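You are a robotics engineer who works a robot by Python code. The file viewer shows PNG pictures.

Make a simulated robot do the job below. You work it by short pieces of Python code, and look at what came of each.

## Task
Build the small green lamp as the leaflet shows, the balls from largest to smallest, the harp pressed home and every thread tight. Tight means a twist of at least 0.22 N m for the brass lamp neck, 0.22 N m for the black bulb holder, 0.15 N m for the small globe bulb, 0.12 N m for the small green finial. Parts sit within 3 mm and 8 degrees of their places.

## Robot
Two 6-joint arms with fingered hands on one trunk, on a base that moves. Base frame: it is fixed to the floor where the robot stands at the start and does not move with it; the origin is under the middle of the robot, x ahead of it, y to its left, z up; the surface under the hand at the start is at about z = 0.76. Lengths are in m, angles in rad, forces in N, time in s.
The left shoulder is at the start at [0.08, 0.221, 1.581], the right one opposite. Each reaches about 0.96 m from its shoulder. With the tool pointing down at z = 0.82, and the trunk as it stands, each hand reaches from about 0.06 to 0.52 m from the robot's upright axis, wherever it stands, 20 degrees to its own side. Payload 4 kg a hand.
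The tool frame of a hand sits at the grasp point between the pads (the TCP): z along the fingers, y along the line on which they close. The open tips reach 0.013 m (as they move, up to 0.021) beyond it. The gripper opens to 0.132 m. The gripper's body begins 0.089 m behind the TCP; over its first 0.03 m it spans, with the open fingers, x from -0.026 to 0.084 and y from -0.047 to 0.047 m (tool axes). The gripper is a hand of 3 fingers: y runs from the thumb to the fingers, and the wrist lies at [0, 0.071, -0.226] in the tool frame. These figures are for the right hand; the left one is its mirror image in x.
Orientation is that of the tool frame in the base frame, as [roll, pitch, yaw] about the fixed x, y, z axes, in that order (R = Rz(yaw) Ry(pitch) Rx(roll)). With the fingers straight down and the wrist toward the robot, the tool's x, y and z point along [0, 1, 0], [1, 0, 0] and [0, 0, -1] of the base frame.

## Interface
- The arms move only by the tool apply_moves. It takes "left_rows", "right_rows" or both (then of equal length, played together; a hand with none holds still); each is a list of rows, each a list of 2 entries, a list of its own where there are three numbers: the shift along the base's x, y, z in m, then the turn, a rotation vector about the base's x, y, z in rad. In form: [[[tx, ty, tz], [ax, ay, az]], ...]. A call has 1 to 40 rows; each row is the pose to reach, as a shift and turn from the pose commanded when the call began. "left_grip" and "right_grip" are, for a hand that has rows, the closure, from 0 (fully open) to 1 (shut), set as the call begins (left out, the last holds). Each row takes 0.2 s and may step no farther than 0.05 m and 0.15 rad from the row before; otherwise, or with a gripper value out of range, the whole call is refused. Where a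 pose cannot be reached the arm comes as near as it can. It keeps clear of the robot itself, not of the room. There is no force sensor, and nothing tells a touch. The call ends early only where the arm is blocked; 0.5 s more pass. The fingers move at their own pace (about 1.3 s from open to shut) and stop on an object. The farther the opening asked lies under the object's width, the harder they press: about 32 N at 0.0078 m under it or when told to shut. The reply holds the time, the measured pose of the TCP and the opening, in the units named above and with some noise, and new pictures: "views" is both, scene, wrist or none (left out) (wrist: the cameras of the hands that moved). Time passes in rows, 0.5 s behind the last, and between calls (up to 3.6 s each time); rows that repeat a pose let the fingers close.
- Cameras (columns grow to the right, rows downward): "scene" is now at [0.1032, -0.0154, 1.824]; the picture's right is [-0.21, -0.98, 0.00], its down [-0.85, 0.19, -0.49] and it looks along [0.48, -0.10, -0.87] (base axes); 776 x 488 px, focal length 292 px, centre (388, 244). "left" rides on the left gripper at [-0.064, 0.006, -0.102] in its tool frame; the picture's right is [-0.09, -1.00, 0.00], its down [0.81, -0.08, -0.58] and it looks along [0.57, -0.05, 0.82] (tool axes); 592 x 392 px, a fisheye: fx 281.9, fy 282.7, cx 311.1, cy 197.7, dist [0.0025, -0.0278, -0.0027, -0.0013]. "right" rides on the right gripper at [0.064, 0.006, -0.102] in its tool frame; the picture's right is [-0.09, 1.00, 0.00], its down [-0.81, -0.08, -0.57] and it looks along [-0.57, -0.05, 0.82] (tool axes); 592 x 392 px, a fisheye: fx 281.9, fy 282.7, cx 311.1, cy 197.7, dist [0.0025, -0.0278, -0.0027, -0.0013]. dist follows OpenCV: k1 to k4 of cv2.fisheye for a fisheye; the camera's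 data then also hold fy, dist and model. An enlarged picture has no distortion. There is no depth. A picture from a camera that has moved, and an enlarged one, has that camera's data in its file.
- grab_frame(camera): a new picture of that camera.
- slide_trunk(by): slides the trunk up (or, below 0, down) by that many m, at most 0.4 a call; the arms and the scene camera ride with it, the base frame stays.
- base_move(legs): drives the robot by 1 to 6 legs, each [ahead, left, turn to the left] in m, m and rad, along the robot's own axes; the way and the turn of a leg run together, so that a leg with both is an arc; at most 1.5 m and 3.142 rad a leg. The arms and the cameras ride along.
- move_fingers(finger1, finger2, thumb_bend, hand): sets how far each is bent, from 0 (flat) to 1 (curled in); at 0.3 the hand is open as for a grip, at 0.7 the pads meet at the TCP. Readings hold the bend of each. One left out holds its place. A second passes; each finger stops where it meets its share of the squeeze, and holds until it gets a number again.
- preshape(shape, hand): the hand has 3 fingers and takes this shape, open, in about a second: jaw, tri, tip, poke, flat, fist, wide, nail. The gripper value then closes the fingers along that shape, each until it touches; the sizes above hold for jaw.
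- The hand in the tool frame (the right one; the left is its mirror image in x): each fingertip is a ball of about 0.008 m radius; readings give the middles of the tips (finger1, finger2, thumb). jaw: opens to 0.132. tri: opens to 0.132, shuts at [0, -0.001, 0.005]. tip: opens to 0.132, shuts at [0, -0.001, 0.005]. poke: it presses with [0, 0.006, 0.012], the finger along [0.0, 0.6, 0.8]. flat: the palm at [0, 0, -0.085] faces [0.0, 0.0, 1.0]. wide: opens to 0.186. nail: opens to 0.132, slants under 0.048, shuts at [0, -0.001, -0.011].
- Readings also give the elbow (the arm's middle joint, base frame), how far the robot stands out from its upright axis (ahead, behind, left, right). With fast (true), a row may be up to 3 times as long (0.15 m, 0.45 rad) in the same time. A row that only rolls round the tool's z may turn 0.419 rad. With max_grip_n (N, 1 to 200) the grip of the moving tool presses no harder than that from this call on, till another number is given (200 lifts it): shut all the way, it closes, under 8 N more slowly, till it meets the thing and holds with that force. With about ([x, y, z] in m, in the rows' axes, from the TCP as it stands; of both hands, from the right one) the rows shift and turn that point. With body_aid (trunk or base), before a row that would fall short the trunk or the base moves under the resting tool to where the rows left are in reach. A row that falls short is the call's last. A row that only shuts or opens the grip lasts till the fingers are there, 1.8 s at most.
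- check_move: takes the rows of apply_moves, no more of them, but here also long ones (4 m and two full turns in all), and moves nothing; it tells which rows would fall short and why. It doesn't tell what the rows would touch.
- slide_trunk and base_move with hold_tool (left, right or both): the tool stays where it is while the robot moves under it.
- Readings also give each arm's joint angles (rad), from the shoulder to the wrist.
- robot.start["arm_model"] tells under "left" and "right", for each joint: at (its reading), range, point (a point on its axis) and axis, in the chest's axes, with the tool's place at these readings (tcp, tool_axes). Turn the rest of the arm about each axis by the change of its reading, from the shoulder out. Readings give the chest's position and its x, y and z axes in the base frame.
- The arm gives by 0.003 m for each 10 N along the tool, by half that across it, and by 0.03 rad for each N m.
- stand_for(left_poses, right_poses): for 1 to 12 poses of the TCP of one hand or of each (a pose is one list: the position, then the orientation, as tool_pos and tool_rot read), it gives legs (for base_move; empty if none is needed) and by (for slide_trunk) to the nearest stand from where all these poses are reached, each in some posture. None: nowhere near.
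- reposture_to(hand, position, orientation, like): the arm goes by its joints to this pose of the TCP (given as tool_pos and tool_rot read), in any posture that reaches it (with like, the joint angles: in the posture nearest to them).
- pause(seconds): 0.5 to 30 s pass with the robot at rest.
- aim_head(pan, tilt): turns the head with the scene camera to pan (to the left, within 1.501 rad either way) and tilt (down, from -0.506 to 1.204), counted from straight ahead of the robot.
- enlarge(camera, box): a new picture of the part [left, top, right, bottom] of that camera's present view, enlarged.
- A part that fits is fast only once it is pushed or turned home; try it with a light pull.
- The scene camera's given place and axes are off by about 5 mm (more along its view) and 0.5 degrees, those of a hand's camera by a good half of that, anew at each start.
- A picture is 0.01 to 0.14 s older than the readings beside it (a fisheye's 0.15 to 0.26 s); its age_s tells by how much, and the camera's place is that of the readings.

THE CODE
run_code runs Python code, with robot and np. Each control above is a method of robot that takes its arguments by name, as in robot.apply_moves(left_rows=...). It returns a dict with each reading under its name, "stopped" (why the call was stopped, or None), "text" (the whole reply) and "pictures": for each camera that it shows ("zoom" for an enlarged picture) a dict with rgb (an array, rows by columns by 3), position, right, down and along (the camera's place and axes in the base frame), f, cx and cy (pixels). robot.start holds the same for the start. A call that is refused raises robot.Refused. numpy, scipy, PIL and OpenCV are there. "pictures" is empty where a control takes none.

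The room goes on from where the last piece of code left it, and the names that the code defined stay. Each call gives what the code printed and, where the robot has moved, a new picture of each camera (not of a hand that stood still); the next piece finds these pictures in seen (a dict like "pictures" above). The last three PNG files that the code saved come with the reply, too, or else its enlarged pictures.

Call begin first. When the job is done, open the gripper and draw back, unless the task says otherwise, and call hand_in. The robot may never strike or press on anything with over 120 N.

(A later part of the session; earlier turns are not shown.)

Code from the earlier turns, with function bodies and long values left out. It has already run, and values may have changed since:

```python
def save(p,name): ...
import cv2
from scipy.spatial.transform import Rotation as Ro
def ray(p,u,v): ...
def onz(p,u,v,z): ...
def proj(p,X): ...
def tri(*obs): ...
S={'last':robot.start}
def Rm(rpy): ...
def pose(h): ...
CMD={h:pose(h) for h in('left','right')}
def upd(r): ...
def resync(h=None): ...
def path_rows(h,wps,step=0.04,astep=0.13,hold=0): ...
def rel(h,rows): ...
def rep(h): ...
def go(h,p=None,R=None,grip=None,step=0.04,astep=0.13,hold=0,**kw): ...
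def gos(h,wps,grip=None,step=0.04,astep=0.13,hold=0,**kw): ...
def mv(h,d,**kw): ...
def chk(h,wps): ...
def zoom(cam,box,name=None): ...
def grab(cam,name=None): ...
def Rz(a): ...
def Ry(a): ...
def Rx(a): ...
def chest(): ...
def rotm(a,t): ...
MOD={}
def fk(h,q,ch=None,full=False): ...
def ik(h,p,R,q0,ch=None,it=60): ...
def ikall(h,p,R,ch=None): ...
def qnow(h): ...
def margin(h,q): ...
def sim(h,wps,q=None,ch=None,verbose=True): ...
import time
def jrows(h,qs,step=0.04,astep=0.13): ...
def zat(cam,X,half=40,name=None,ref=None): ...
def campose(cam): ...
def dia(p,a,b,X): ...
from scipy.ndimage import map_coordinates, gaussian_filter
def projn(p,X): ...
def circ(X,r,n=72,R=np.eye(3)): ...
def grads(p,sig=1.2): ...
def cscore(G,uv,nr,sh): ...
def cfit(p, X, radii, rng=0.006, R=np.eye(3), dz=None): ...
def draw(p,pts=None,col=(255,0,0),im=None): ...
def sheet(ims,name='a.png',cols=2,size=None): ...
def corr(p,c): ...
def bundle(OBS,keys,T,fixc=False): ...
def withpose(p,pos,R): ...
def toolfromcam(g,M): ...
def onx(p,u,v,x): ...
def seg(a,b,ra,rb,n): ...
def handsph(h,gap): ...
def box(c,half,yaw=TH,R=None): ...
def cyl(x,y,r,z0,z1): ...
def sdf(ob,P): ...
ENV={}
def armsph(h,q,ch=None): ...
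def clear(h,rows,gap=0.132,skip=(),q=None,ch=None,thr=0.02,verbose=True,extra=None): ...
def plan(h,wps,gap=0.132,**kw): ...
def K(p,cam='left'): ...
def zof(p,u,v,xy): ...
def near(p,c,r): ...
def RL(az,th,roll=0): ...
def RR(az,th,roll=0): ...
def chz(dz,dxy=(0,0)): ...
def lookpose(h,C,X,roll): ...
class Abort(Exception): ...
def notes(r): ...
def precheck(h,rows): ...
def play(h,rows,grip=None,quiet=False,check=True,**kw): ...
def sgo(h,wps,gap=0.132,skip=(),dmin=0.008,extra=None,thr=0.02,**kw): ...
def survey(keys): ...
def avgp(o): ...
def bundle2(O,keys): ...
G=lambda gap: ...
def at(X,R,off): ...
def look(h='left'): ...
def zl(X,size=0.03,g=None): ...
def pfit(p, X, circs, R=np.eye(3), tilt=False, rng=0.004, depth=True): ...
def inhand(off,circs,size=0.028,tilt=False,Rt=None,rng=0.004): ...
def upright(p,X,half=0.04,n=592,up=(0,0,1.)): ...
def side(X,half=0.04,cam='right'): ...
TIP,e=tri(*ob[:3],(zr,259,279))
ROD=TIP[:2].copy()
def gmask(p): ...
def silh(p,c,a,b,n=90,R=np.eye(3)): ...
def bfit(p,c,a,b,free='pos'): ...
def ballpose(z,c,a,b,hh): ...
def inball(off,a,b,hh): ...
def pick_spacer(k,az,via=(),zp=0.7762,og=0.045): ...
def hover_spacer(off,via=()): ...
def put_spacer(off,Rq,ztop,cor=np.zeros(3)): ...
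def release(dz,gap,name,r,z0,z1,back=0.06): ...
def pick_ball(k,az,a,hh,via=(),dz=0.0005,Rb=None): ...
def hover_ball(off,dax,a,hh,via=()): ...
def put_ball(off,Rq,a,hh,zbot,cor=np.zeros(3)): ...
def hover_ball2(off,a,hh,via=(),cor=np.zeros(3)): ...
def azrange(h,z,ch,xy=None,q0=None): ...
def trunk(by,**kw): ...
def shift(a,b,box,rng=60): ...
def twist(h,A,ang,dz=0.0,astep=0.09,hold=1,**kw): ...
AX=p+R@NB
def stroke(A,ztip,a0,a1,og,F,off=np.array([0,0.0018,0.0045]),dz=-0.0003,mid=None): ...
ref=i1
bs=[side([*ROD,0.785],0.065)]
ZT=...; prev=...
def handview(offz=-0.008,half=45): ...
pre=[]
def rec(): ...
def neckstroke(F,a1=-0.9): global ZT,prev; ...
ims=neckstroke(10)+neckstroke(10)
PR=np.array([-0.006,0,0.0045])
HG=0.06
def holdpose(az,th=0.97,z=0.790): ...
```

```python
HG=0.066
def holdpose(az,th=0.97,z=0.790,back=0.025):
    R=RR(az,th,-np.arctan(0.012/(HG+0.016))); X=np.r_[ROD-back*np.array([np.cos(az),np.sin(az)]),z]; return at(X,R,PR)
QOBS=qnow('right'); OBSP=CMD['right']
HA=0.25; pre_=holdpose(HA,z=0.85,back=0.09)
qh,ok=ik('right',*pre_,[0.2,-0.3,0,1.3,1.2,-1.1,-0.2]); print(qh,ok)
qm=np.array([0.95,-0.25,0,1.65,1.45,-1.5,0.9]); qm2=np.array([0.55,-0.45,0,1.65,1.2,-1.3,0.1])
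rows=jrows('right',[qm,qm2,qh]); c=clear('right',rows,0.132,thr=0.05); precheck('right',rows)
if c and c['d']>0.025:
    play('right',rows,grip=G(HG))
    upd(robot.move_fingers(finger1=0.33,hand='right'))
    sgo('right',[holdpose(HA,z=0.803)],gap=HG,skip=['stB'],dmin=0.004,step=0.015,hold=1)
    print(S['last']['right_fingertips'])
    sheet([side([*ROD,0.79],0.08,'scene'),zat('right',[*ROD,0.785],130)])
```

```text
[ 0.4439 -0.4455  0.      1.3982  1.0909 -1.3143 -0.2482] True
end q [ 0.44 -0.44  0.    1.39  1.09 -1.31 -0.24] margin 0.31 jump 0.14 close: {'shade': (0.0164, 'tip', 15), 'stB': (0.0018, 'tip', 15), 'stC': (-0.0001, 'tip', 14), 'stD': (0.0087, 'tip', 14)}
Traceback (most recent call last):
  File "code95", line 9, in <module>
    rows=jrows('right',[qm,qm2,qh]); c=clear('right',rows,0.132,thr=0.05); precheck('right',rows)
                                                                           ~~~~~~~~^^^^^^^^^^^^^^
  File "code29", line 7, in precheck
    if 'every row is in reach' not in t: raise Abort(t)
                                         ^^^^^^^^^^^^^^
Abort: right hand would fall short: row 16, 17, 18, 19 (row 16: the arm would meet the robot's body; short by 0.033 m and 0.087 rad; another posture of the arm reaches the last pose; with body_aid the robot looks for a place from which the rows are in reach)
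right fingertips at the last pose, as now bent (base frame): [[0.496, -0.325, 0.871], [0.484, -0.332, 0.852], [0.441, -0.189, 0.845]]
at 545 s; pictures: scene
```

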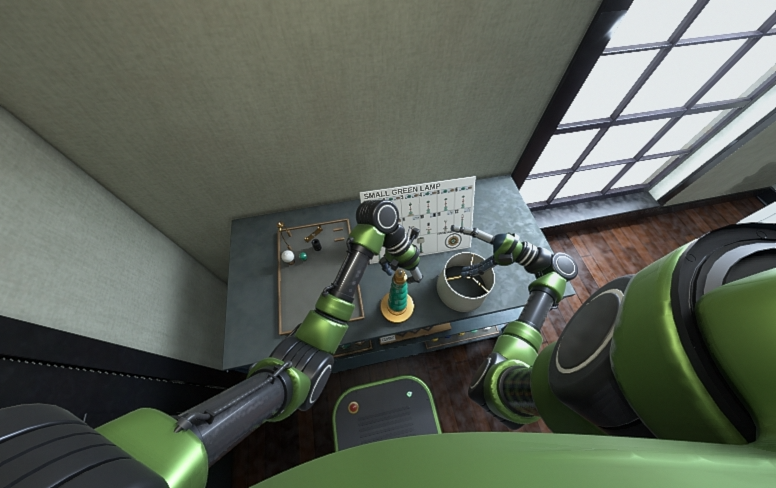

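```python
def qclear(h,q,hs,skip=(),other=None,ch=None):
    p,R,pts,ax=fk(h,q,ch,True); a=np.array(seg(pts[4],pts[2],0.05,0.06,6)+seg(pts[2],pts[1],0.065,0.075,5))
    P=np.vstack([hs[:,:3]@R.T+p,a[:,:3]]); r=np.r_[hs[:,3],a[:,3]]
    d=min((sdf(ob,P)-r).min() for k,ob in ENV.items() if k not in skip)
    cp,cR=chest() if ch is None else ch; e=cR.T@(pts[2]-cp); body=max(abs(e[1])-0.17,e[0]-0.15)+0.03
    Pc=(P[:len(hs)]-cp)@cR; body=min(body,(np.maximum(np.abs(Pc[:,1])-0.16,Pc[:,0]-0.14)-hs[:,3]).min())
    if other is not None: d=min(d,(np.linalg.norm(P[::3,None]-other[None,:,:3],axis=2)-r[::3,None]-other[None,:,3]).min())
    return min(d,body)
def othersph(h):
    o='left' if h=='right' else 'right'; hs,_=handsph(o,S['last'][o+'_finger_gap']); p,R=pose(o); hs=hs[::2].copy(); hs[:,:3]=hs[:,:3]@R.T+p
    return np.vstack([hs,armsph(o,qnow(o))])
def jplan(h,qg,gap,want=0.035,tries=250,skip=(),extra=None,seed=0):
    hs,_=handsph(h,gap); hs=np.vstack([hs[:-3:2],hs[-3:]]+([extra] if extra is not None else [])); q0=qnow(h); ot=othersph(h); rs=np.random.RandomState(seed); lo,hi=MOD[h]['rng'].T
    want=min(want,qclear(h,q0,hs,skip,ot)-0.002,qclear(h,qg,hs,skip,ot)-0.002)
    def ok(a,b):
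        n=int(np.abs(b-a).max()/0.08)+2
        return all(qclear(h,a+(b-a)*t,hs,skip,ot)>=want for t in rs.permutation(np.linspace(0,1,n)))
    if ok(q0,qg): return [qg]
    best=None
    for i in range(tries):
        k=1+(i%2); sd=0.15+0.35*i/tries; vs=[np.clip(q0+(qg-q0)*(j+1)/(k+1)+rs.randn(7)*sd*np.array([1,.7,0,.8,1,.6,1]),lo+0.06*(hi>lo),hi-0.06*(hi>lo)) for j in range(k)]
        pts=[q0]+vs+[qg]; L=sum(np.linalg.norm(b-a) for a,b in zip(pts,pts[1:]))
        if best and L>best[0]: continue
        if all(qclear(h,v,hs,skip,ot)>=want for v in vs) and all(ok(a,b) for a,b in zip(pts,pts[1:])): best=(L,vs+[qg])
    print('jplan want',round(want,3),None if best is None else np.round(best[1],2))
    if best is None: raise Abort('no path')
    return best[1]
def jgo(h,tgt,qseed,gap,grip=None,**kw):
    qg,ok=ik(h,*tgt,qseed)
    if not ok: raise Abort('no ik')
    qs=jplan(h,qg,gap,**kw); rows=jrows(h,qs,step=0.035,astep=0.12)+[tgt]
    return play(h,rows,grip=grip)
pre_=holdpose(HA,z=0.825,back=0.075)
t0=time.time(); jgo('right',pre_,qh,0.10,grip=G(HG),want=0.03); print(time.time()-t0)
upd(robot.move_fingers(finger1=0.33,hand='right'))
sgo('right',[holdpose(HA,z=0.803)],gap=HG,skip=['stB'],dmin=0.004,step=0.015,hold=1)
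print(S['last']['right_fingertips'])
sheet([side([*ROD,0.79],0.08,'scene'),zat('right',[*ROD,0.785],130)])
```

```text
jplan want 0.03 None
Traceback (most recent call last):
  File "code96", line 35, in <module>
    t0=time.time(); jgo('right',pre_,qh,0.10,grip=G(HG),want=0.03); print(time.time()-t0)
                    ~~~^^^^^^^^^^^^^^^^^^^^^^^^^^^^^^^^^^^^^^^^^^^
  File "code96", line 32, in jgo
    qs=jplan(h,qg,gap,**kw); rows=jrows(h,qs,step=0.035,astep=0.12)+[tgt]
  File "code96", line 27, in jplan
    if best is None: raise Abort('no path')
                     ^^^^^^^^^^^^^^^^^^^^^^
Abort: no path
at 545 s; pictures: none, as the robot has not moved
```

```python
def jplan(h,qg,gap,want=0.035,tries=2500,skip=(),extra=None,seed=0):
    hs,_=handsph(h,gap); hs=np.vstack([hs[:-3:2],hs[-3:]]+([extra] if extra is not None else [])); q0=qnow(h); ot=othersph(h); rs=np.random.RandomState(seed); lo,hi=MOD[h]['rng'].T
    c0,c1=qclear(h,q0,hs,skip,ot),qclear(h,qg,hs,skip,ot); want=min(want,c0-0.003,c1-0.003); print('end clearances',round(c0,3),round(c1,3))
    W=np.array([1,1,0,1,0.5,0.6,0.4]); D=lambda a,b: np.linalg.norm((a-b)*W,axis=-1)
    def ok(a,b):
        n=int(D(a,b)/0.035)+2
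        return all(qclear(h,a+(b-a)*t,hs,skip,ot)>=want for t in rs.permutation(np.linspace(0,1,n)))
    if ok(q0,qg): return [qg]
    l=np.maximum(np.minimum(q0,qg)-0.7,lo+0.06*(hi>lo)); u=np.minimum(np.maximum(q0,qg)+0.7,hi-0.06*(hi>lo))
    Tr=[([q0],[-1]),([qg],[-1])]; path=None
    def ext(t,x):
        N,P=Tr[t]; j=int(D(np.array(N),x).argmin()); d=D(N[j],x); y=x if d<0.2 else N[j]+(x-N[j])*0.2/d
        if not ok(N[j],y): return None
        N.append(y);P.append(j); return y
    def tr(t):
        N,P=Tr[t]; o=[]; j=len(N)-1
        while j>=0: o.append(N[j]); j=P[j]
        return o
    for i in range(tries):
        t=i%2; y=ext(t,rs.uniform(l,u))
        while y is not None:
            z=ext(1-t,y)
            if z is None: break
            if D(z,y)<1e-9: path=tr(0)[::-1]+tr(1)[1:]; break
        if path: break
    if not path: raise Abort('no path')
    for i in range(150):
        if len(path)<3: break
        a,b=sorted(rs.randint(0,len(path),2))
        if b-a>1 and ok(path[a],path[b]): path=path[:a+1]+path[b:]
    print('path',np.round(path[1:],2)); return path[1:]
t0=time.time(); jgo('right',pre_,qh,0.09,grip=G(HG),want=0.03); print(time.time()-t0)
upd(robot.move_fingers(finger1=0.33,hand='right'))
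sgo('right',[holdpose(HA,z=0.803)],gap=HG,skip=['stB'],dmin=0.004,step=0.015,hold=1)
print(S['last']['right_fingertips'])
sheet([side([*ROD,0.79],0.08,'scene'),zat('right',[*ROD,0.785],130)])
```

```text
end clearances 0.095 0.035
path [[ 0.45 -0.22  0.    1.76  0.9  -1.49  2.04]
 [ 0.48 -0.26  0.    1.49  0.94 -1.49  1.79]
 [ 0.31 -0.48  0.    1.62  1.19 -1.37  0.76]
 [ 0.37 -0.37  0.    1.26  1.15 -1.23 -0.28]]
right pos [ 0.4729 -0.2557  0.8302] dev(mm) [ 0.1  1.5 -2.2] rdev [ 0.001 -0.002 -0.002] gap 0.0656 q [ 0.37 -0.38  0.    1.25  1.15 -1.23 -0.3 ] t 551.5
9.54524850845337
end q [ 0.19 -0.22  0.    1.05  1.26 -1.09 -0.28] margin 0.82 jump 0.06 close: {'lbase': (0.0127, 'tip', 3), 'lstep': (0.0096, 'tip', 3), 'stA': (0.0177, 'tip', 3)}
right pos [ 0.5212 -0.2443  0.8098] dev(mm) [-0.   0.5 -0.6] rdev [ 0.001  0.001 -0.002] gap 0.0967 q [ 0.18 -0.24  0.    1.08  1.27 -1.08 -0.28] t 553.9
[[0.0118, 0.0691, 0.0056], [-0.0118, 0.0416, 0.0055], [0.0007, -0.0428, 0.0037]]
at 554 s; pictures: scene, right, a.png
```

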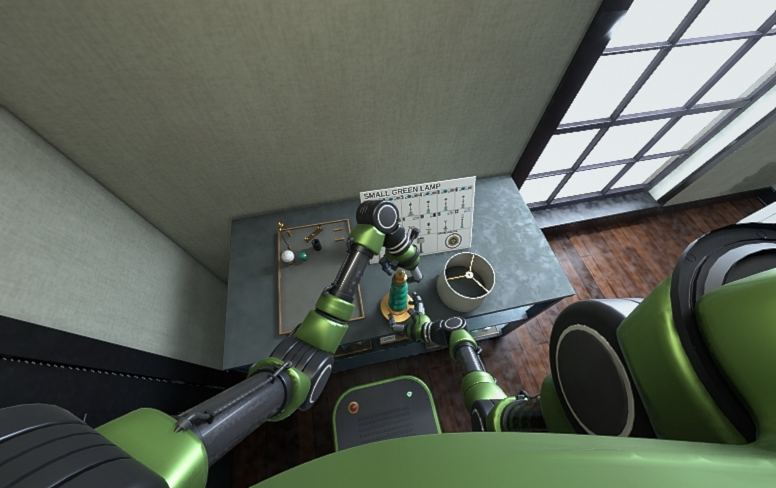

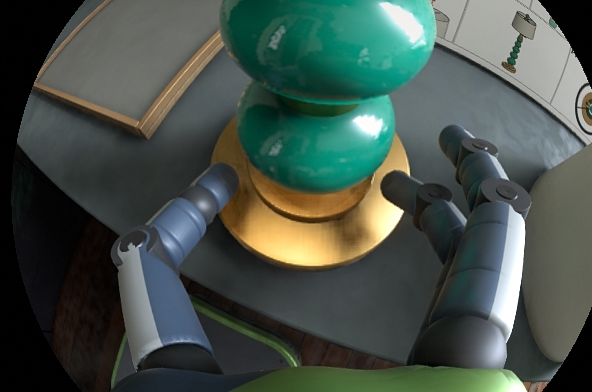

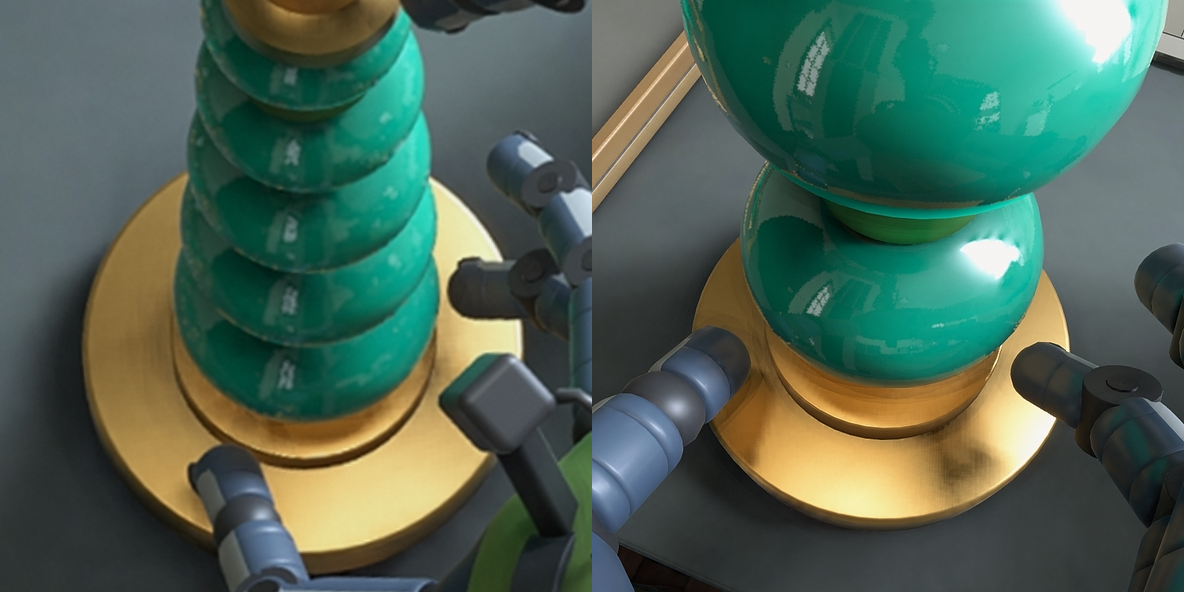

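```python
ims=[]
for z in(0.794,0.790,0.787):
    r=go('right',*holdpose(HA,z=z),step=0.003,hold=1); print(r['right_fingertips']); ims.append(zoom('right',[195,100,425,330]))
sheet(ims,cols=3,size=450)
```

```text
right pos [ 0.5202 -0.2432  0.8013] dev(mm) [-1.   1.6 -0.1] rdev [ 0.001  0.001 -0.   ] gap 0.0967 q [ 0.18 -0.21  0.    1.01  1.29 -1.07 -0.32] t 555.0
[[0.0118, 0.0691, 0.0056], [-0.0118, 0.0416, 0.0055], [0.0007, -0.0428, 0.0037]]
right pos [ 0.5214 -0.2436  0.7967] dev(mm) [ 0.2  1.2 -0.7] rdev [ 0.006  0.001 -0.001] gap 0.0966 q [ 0.19 -0.2   0.    0.98  1.3  -1.07 -0.34] t 555.8
[[0.0118, 0.0691, 0.0056], [-0.0118, 0.0416, 0.0055], [0.0007, -0.0428, 0.0037]]
right pos [ 0.5216 -0.2438  0.7962] dev(mm) [0.4 1.  1.8] rdev [ 0.011 -0.002 -0.   ] gap 0.0967 q [ 0.19 -0.19  0.    0.97  1.3  -1.08 -0.35] t 556.4
[[0.0118, 0.0691, 0.0056], [-0.0118, 0.0416, 0.0055], [0.0007, -0.0428, 0.0037]]
at 556 s; pictures: scene, right, a.png
```

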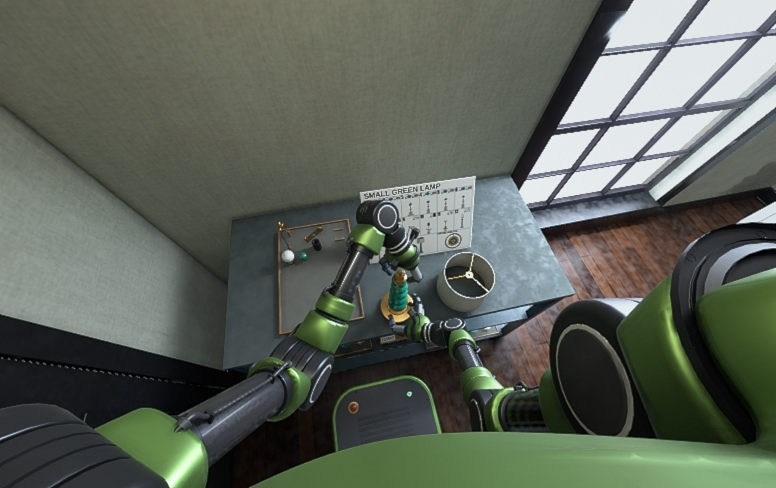

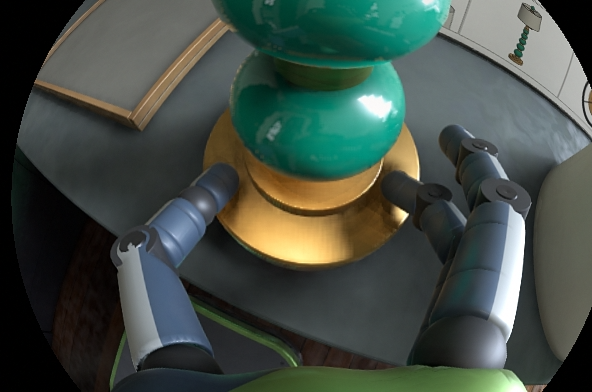

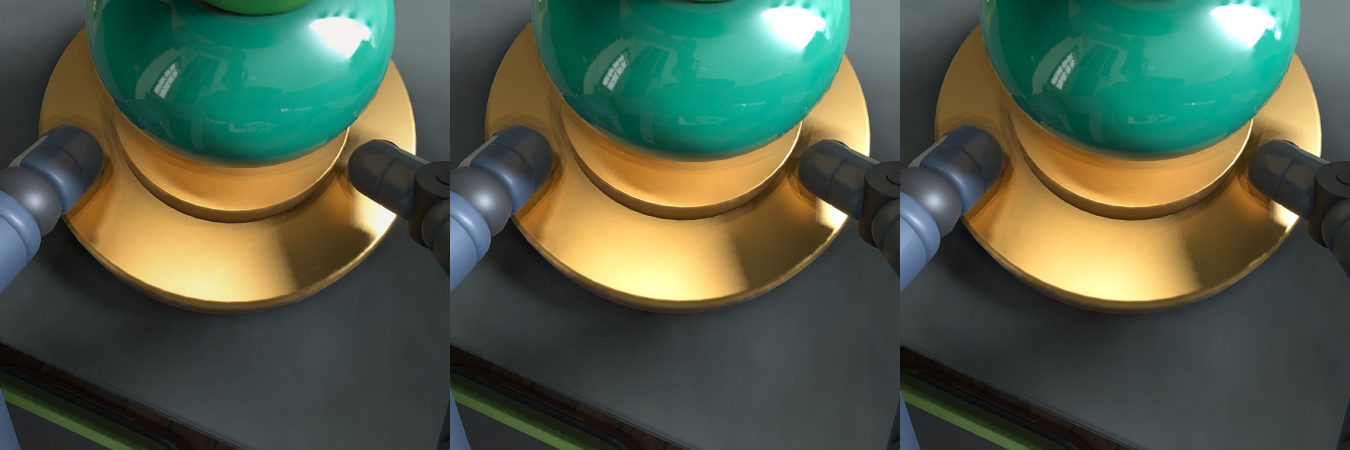

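```python
p,R=holdpose(HA,z=0.784); go('right',p,Ro.from_rotvec(0.012*np.array([np.cos(HA),np.sin(HA),0])).as_matrix()@R,step=0.002,hold=1)
def neckstroke(F,a1=-0.9):
    pre.clear(); stroke(AX,ZT,0.45,a1,0.04,F,mid=rec,dz=0); post=handview(); rep('right'); return [pre[0],post]
b0=zoom('right',[195,100,425,330])
ims=neckstroke(10); b1=zoom('right',[195,100,425,330])
sheet(ims+[b0,b1],size=480)
```

```text
right pos [ 0.5217 -0.2436  0.7969] dev(mm) [0.5 1.2 5.5] rdev [ 0.008 -0.012  0.001] gap 0.0967 q [ 0.2  -0.18  0.    0.95  1.31 -1.09 -0.37] t 557.2
tips y [ 0.0192  0.0193 -0.0186] [ 0.018   0.0169 -0.0183] dev [-1.4 -1.1  0.8] rz 0.0034
right pos [ 0.5218 -0.2438  0.7969] dev(mm) [0.6 1.  5.5] rdev [ 0.008 -0.012  0.001] gap 0.0968 q [ 0.2  -0.18  0.    0.95  1.31 -1.09 -0.37] t 567.1
at 567 s; pictures: scene, left, a.png
```

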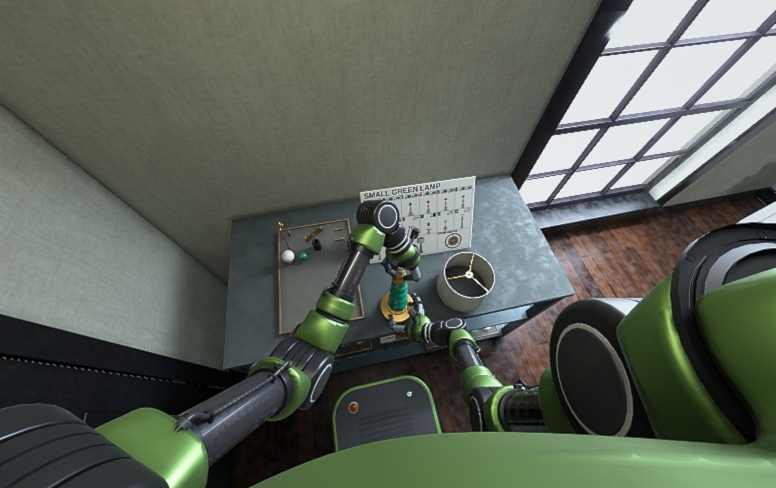

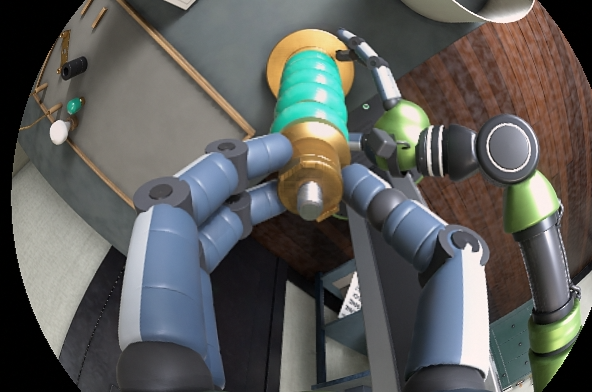

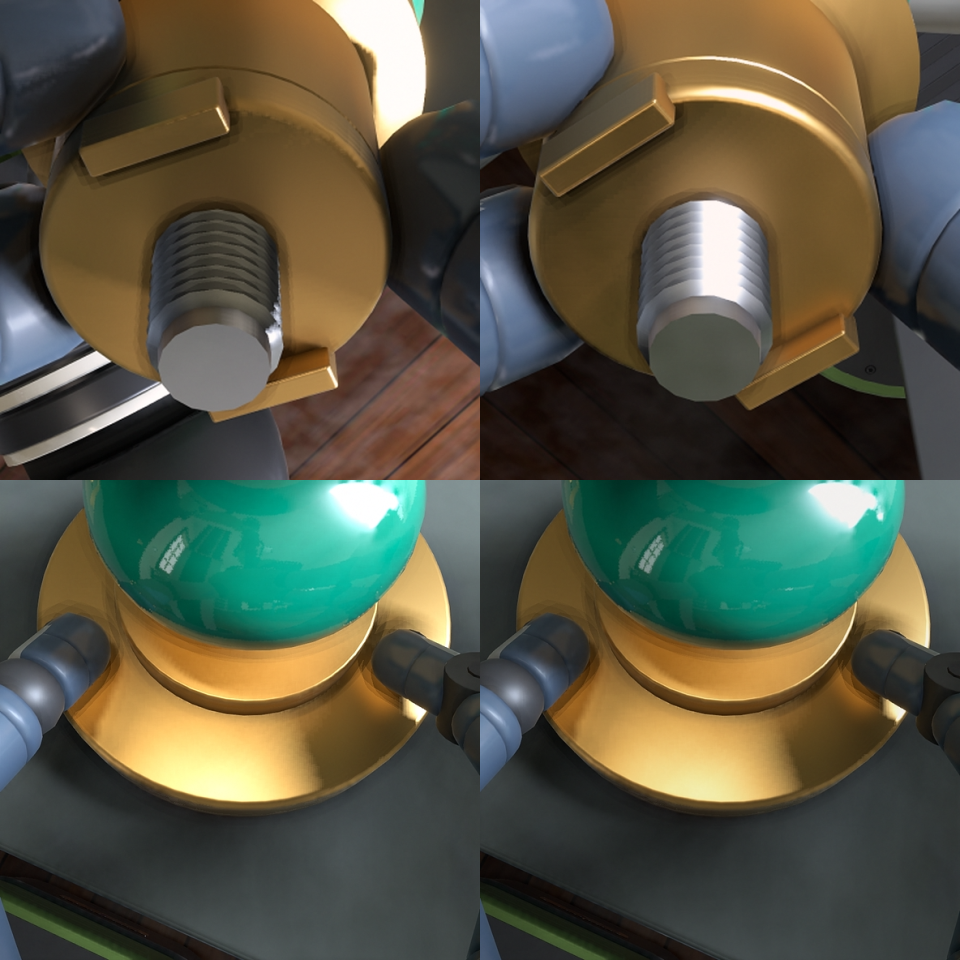

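```python
def grain(box=[262,205,362,275]):
    p=zoom('right',box); g=cv2.cvtColor(np.asarray(p['rgb']),cv2.COLOR_RGB2GRAY).astype(float); g=gaussian_filter(g,1.2)-gaussian_filter(g,8); return np.dstack([np.clip(128+g*22,0,255)]*3).astype(np.uint8)
g0=grain(); i1=neckstroke(10); g1=grain(); i2=neckstroke(18); g2=grain()
sheet(i1+[g0]+i2+[g2],cols=3,size=450)
cc=lambda a,b: np.corrcoef(a[150:400,100:500,0].ravel(),b[150:400,100:500,0].ravel())[0,1]
print(cc(g0,g1),cc(g1,g2))
```

```text
tips y [ 0.0172  0.0196 -0.0179] [ 0.016   0.0191 -0.0188] dev [-0.1 -3.1  1. ] rz 0.0054
right pos [ 0.5219 -0.2438  0.7968] dev(mm) [0.7 1.  5.4] rdev [ 0.007 -0.015 -0.002] gap 0.0968 q [ 0.2  -0.18  0.    0.95  1.31 -1.09 -0.37] t 577.0
tips y [ 0.0169  0.0179 -0.0168] [ 0.0169  0.0172 -0.0189] dev [-1.3 -0.5 -0.1] rz 0.0154
right pos [ 0.5219 -0.2437  0.7969] dev(mm) [0.7 1.1 5.5] rdev [ 0.008 -0.015 -0.001] gap 0.0967 q [ 0.2  -0.18  0.    0.94  1.31 -1.09 -0.38] t 586.5
0.863494837999344 0.9206056929005503
at 586 s; pictures: scene, a.png
```

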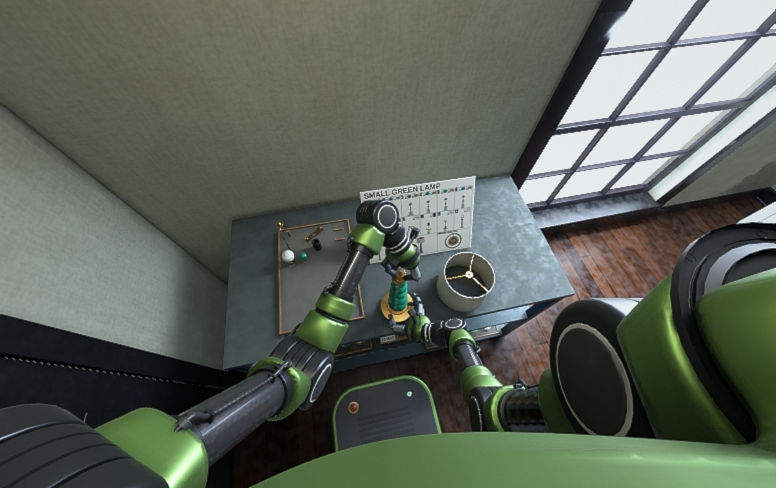

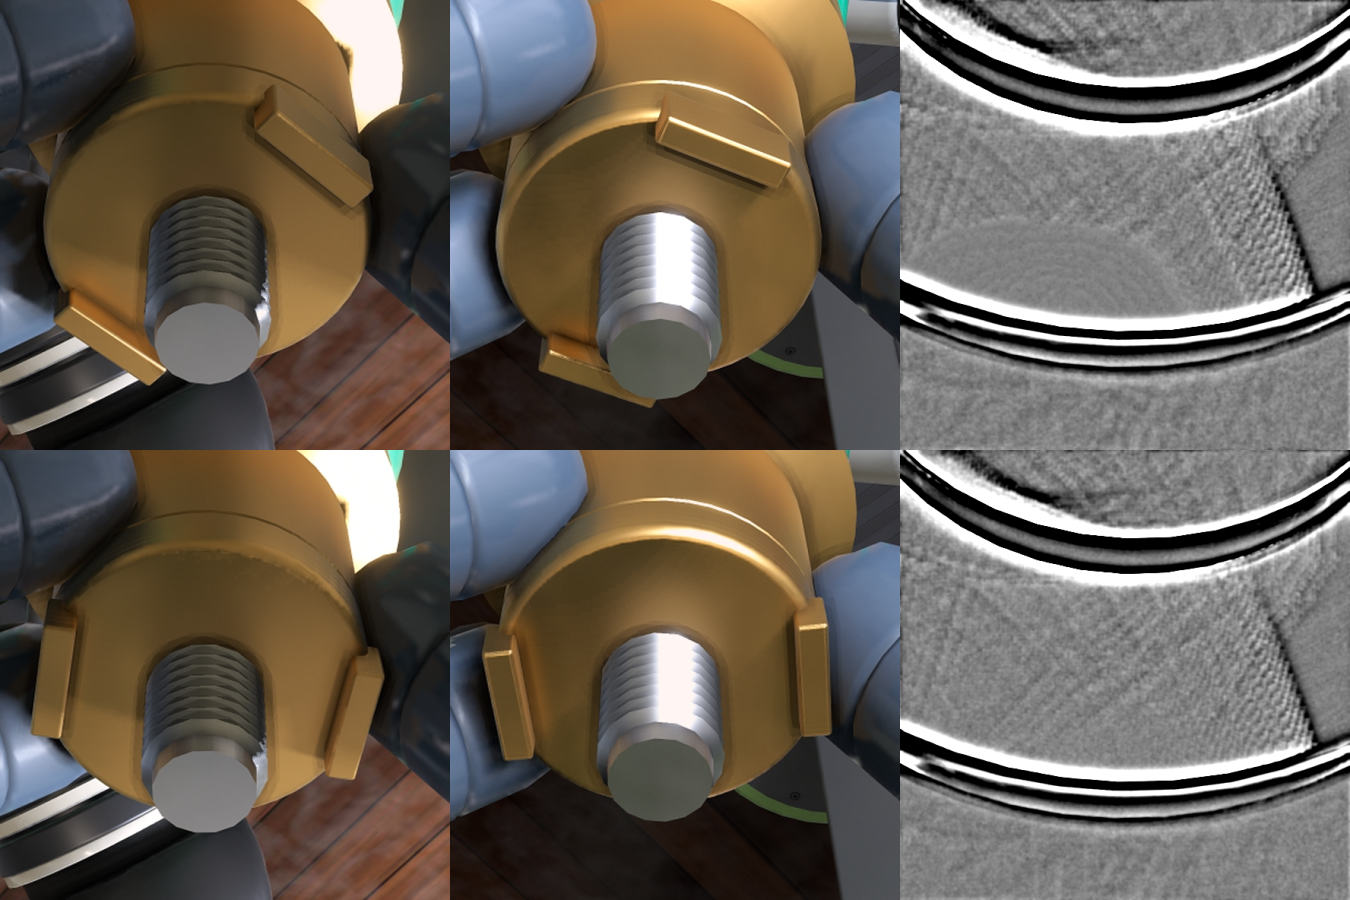

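```python
sheet([g0,g1,g2],cols=3)
def hp(g): return g[190:290,120:430,0].astype(float)-128
for a,b in((g0,g1),(g1,g2),(g0,g2)):
    A=hp(a)[15:-15,15:-15].astype(np.float32); m=cv2.matchTemplate(hp(b).astype(np.float32),A,cv2.TM_CCOEFF_NORMED); print(cv2.minMaxLoc(m))
p0,R0=pose('left'); v0=zoom('left',[40,20,160,140])
r=go('left',grip=G(0.04),hold=2); v1=zoom('left',[40,20,160,140])
print('springback px',shift(v0,v1,(150,150,450,450),80),v0['f'],'reading',Ro.from_matrix(pose('left')[1]@R0.T).as_rotvec())
```

```text
(-0.09386998414993286, 0.5512146949768066, (14, 30), (15, 15))
(-0.12587331235408783, 0.5644184350967407, (27, 19), (15, 16))
(-0.11268648505210876, 0.5617973804473877, (13, 30), (15, 16))
left pos [ 0.5438 -0.2401  1.0623] dev(mm) [-0.8 -0.2  0.8] rdev [-0.001  0.001  0.001] gap 0.0399 q [-0.64  0.31  0.    1.54  0.73 -1.88  1.63] t 588.0
springback px (array([ 1, 15]), 0.86) 309.3 reading [ 0.0013 -0.0016 -0.014 ]
at 588 s; pictures: scene, left, a.png
```

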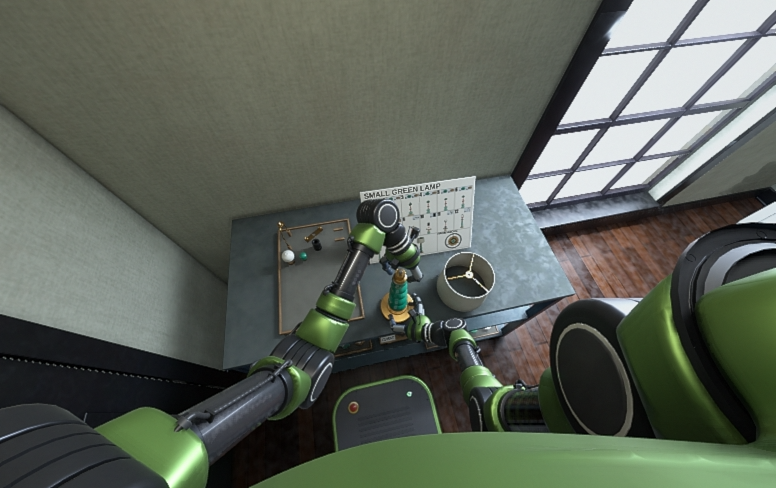

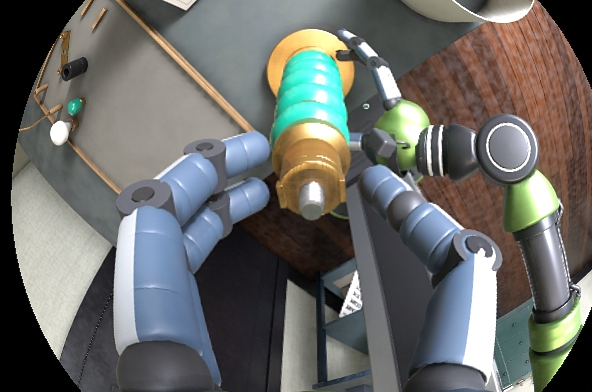

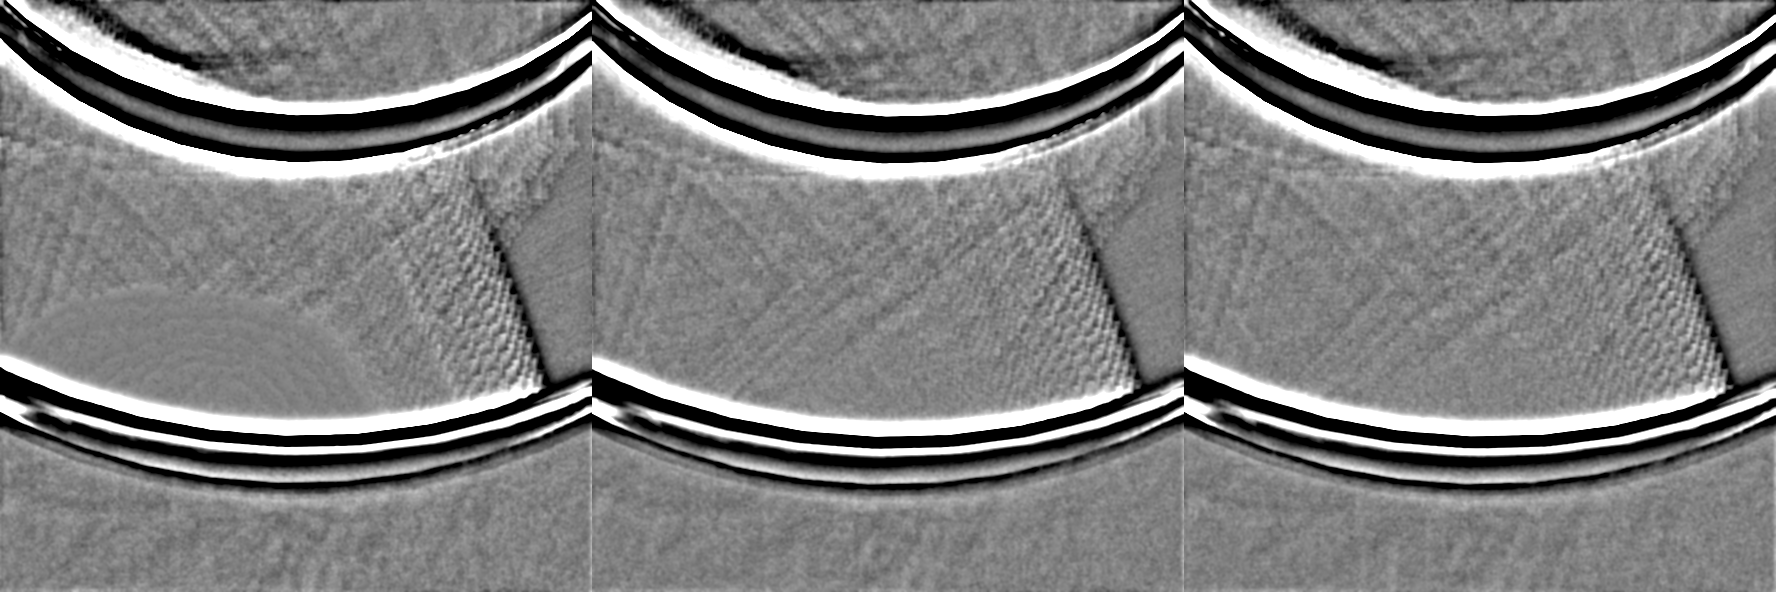

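```python
a=onz(K(v0),300,300,0.77)[:2]-AX[:2]; b=onz(K(v0),301,315,0.77)[:2]-AX[:2]; print('springback from picture',np.arctan2(a[0]*b[1]-a[1]*b[0],a@b))
go('right',*holdpose(HA,z=0.803),step=0.005,hold=1)
def topview(X,half,cam='left',n=592,p=None):
    # picture rectified onto the horizontal plane through X; up = +x, left = +y
    p=(zl(X,half*1.3) if cam=='left' else K(zat(cam,X,40),cam)) if p is None else p
    a=(np.arange(n)-n/2)*2*half/n; uu,vv=np.meshgrid(a,a); P=np.stack([X[0]-vv,X[1]-uu,0*uu+X[2]],-1); m=projn(p,P).astype(np.float32)
    im=cv2.remap(np.asarray(p['rgb']).astype(np.uint8),m[...,0],m[...,1],cv2.INTER_CUBIC)
    return dict(rgb=im,X=np.array(X),half=half,n=n)
def tv(t,u,v): s=2*t['half']/t['n']; return t['X']+np.array([-(v-t['n']/2)*s,-(u-t['n']/2)*s,0])
t0_=topview(np.r_[AX[:2],1.0705],0.022)
stroke(AX,ZT,0.45,0.45-0.82,0.04,12,dz=0); go('left',grip=G(0.05),hold=2)
t1_=topview(np.r_[AX[:2],1.0705],0.022); sheet([t0_,t1_])
```

```text
springback from picture 0.028863163113575636
right pos [ 0.5199 -0.2421  0.809 ] dev(mm) [-1.3  2.7 -1.4] rdev [ 0.003 -0.001  0.002] gap 0.0966 q [ 0.18 -0.24  0.    1.07  1.27 -1.08 -0.29] t 589.6
tips y [ 0.0174  0.0172 -0.0195] [ 0.0174  0.0159 -0.0181] dev [-2.5  0.1  0.4] rz 0.0044
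left pos [ 0.5443 -0.2407  1.0614] dev(mm) [-1.1 -0.2 -0.1] rdev [ 0.004  0.001 -0.001] gap 0.05 q [-0.65  0.21  0.    1.67  0.64 -1.58  2.06] t 599.3
at 599 s; pictures: scene, right, left, a.png
```

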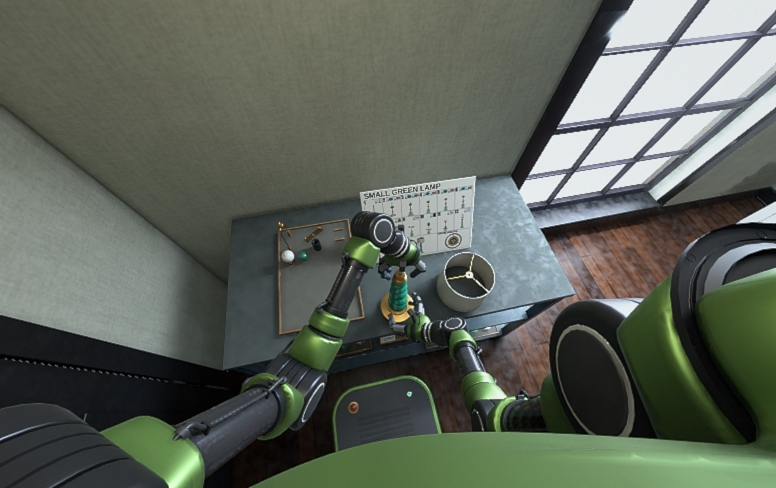

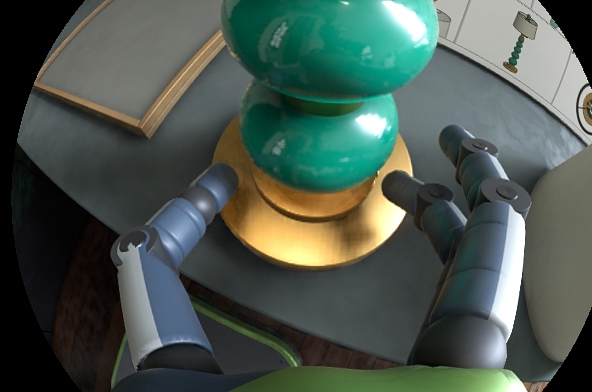

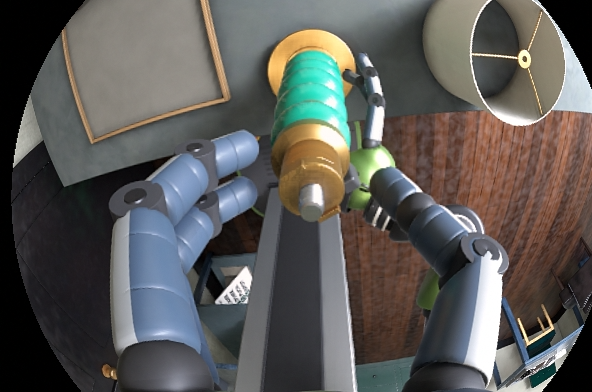

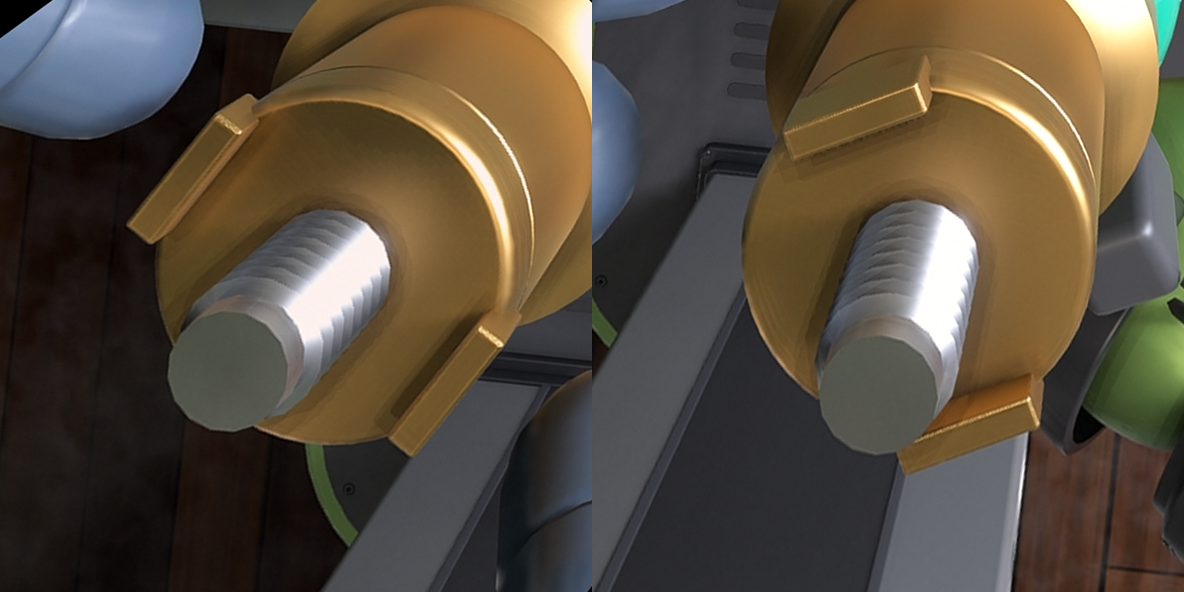

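```python
AX=np.r_[tv(t1_,920-592,262)[:2]*0+AX[:2],AX[2]]
ga=grain([262,215,362,285])
stroke(AX,ZT,0.45,0.45-0.62,0.05,16,dz=0); go('left',grip=G(0.05),hold=2)
gb=grain([262,215,362,285])
t2_=topview(np.r_[AX[:2],1.0705],0.022); sheet([t2_,ga,gb],cols=3)
```

```text
tips y [ 0.0169  0.0181 -0.0178] [ 0.0169  0.0174 -0.0182] dev [-1.  -1.4  0.2] rz 0.0084
left pos [ 0.5448 -0.2416  1.0627] dev(mm) [-0.9 -1.   1.2] rdev [-0.     0.001 -0.001] gap 0.0498 q [-0.66  0.18  0.    1.72  0.56 -1.47  2.23] t 608.4
at 608 s; pictures: scene, left, a.png
```

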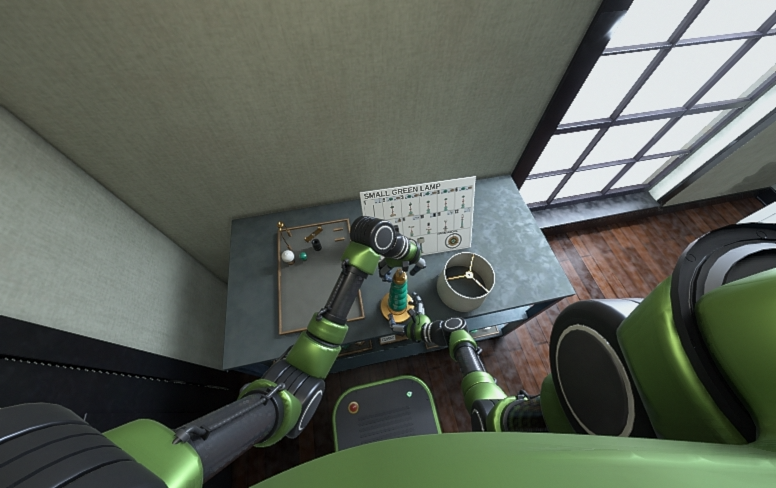

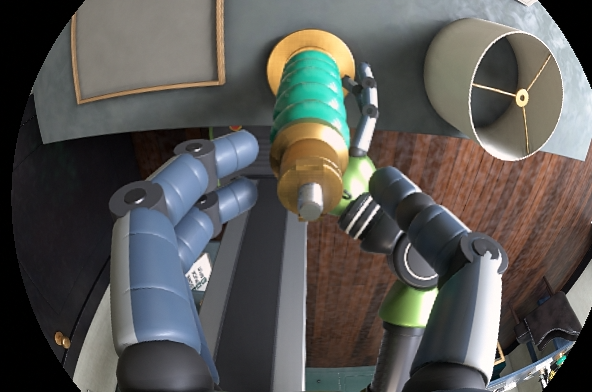

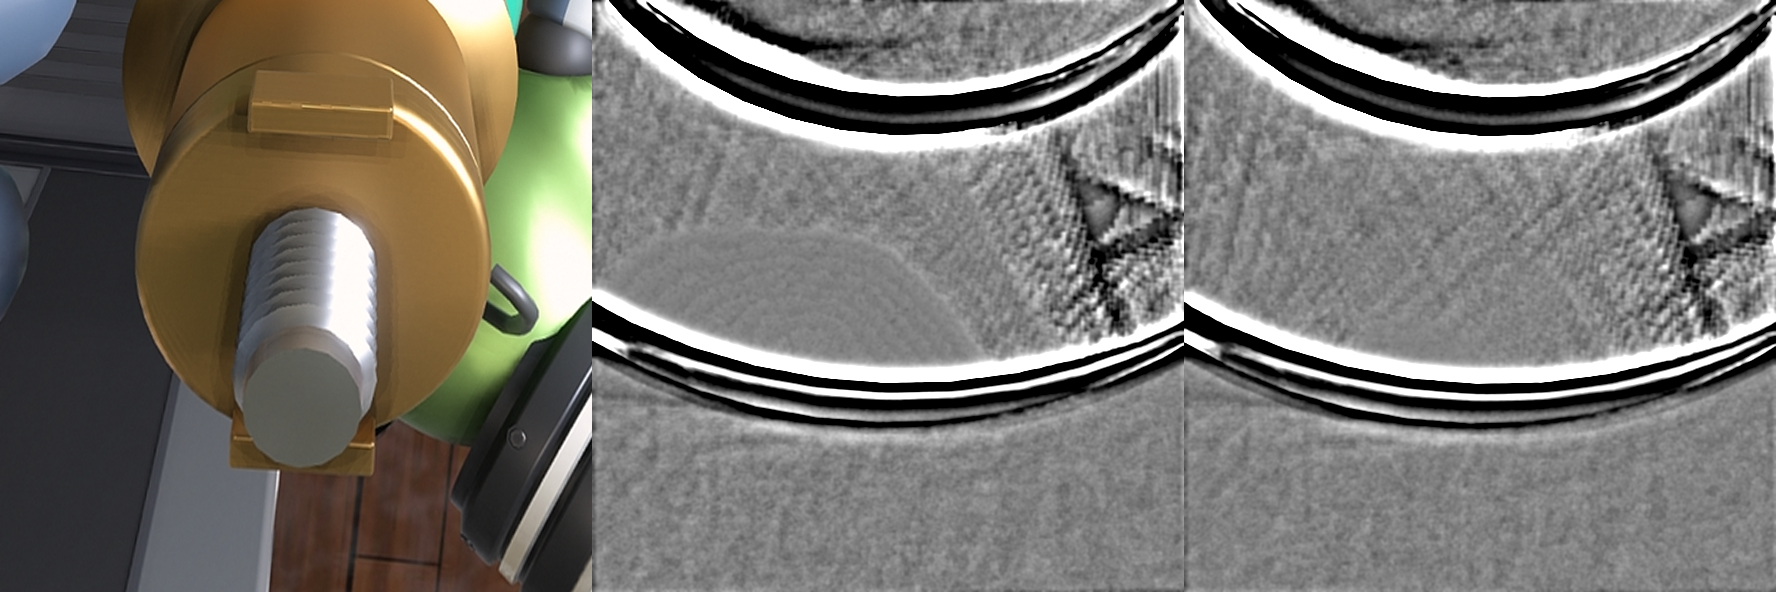

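```python
def to_obs(tgt=None):
    go('right',*holdpose(HA,z=0.803),step=0.005,quiet=True)
    sgo('right',[holdpose(HA,z=0.825,back=0.075)],gap=HG,skip=['stB'],dmin=0.004,step=0.02,quiet=True)
    go('right',grip=G(HG),quiet=True)
    jgo('right',OBSP if tgt is None else tgt,QOBS,0.07,want=0.03); go('right',grip=0.0,hold=2)
to_obs()
def ecc():
    out=[];ims=[]
    for zc,a in((0.824,0.034),(0.8785,0.031),(0.9285,0.028),(0.9745,0.025),(1.0168,0.022)):
        ims.append(side([*ROD,zc],0.042))
    return ims
E0=ecc(); E0.append(side(TIP,0.03)); sheet(E0,cols=3,size=450)
```

```text
end q [ 0.37 -0.37  0.    1.25  1.15 -1.23 -0.29] margin 0.78 jump 0.06 close: {'lbase': (0.0182, 'tip', 0), 'lstep': (0.0188, 'tip', 0)}
end clearances 0.03 0.098
path [[ 0.34 -0.42  0.    1.65  0.9  -1.27  1.14]
 [ 0.64 -0.28  0.    1.56  1.13 -1.32  1.56]
 [ 1.12 -0.24  0.    1.28  1.42 -1.44  2.03]
 [ 0.85 -0.04  0.    1.55  1.74 -1.73  1.93]]
right pos [ 0.5405 -0.4144  1.1009] dev(mm) [-1.2  1.9 -0.8] rdev [-0.002 -0.001  0.   ] gap 0.0661 q [ 0.85 -0.05  0.    1.57  1.74 -1.73  1.93] t 617.8
right pos [ 0.5408 -0.4146  1.1007] dev(mm) [-0.9  1.7 -1. ] rdev [-0.003 -0.    -0.002] gap 0.1317 q [ 0.85 -0.05  0.    1.57  1.74 -1.73  1.93] t 619.2
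at 619 s; pictures: scene, right, a.png
```

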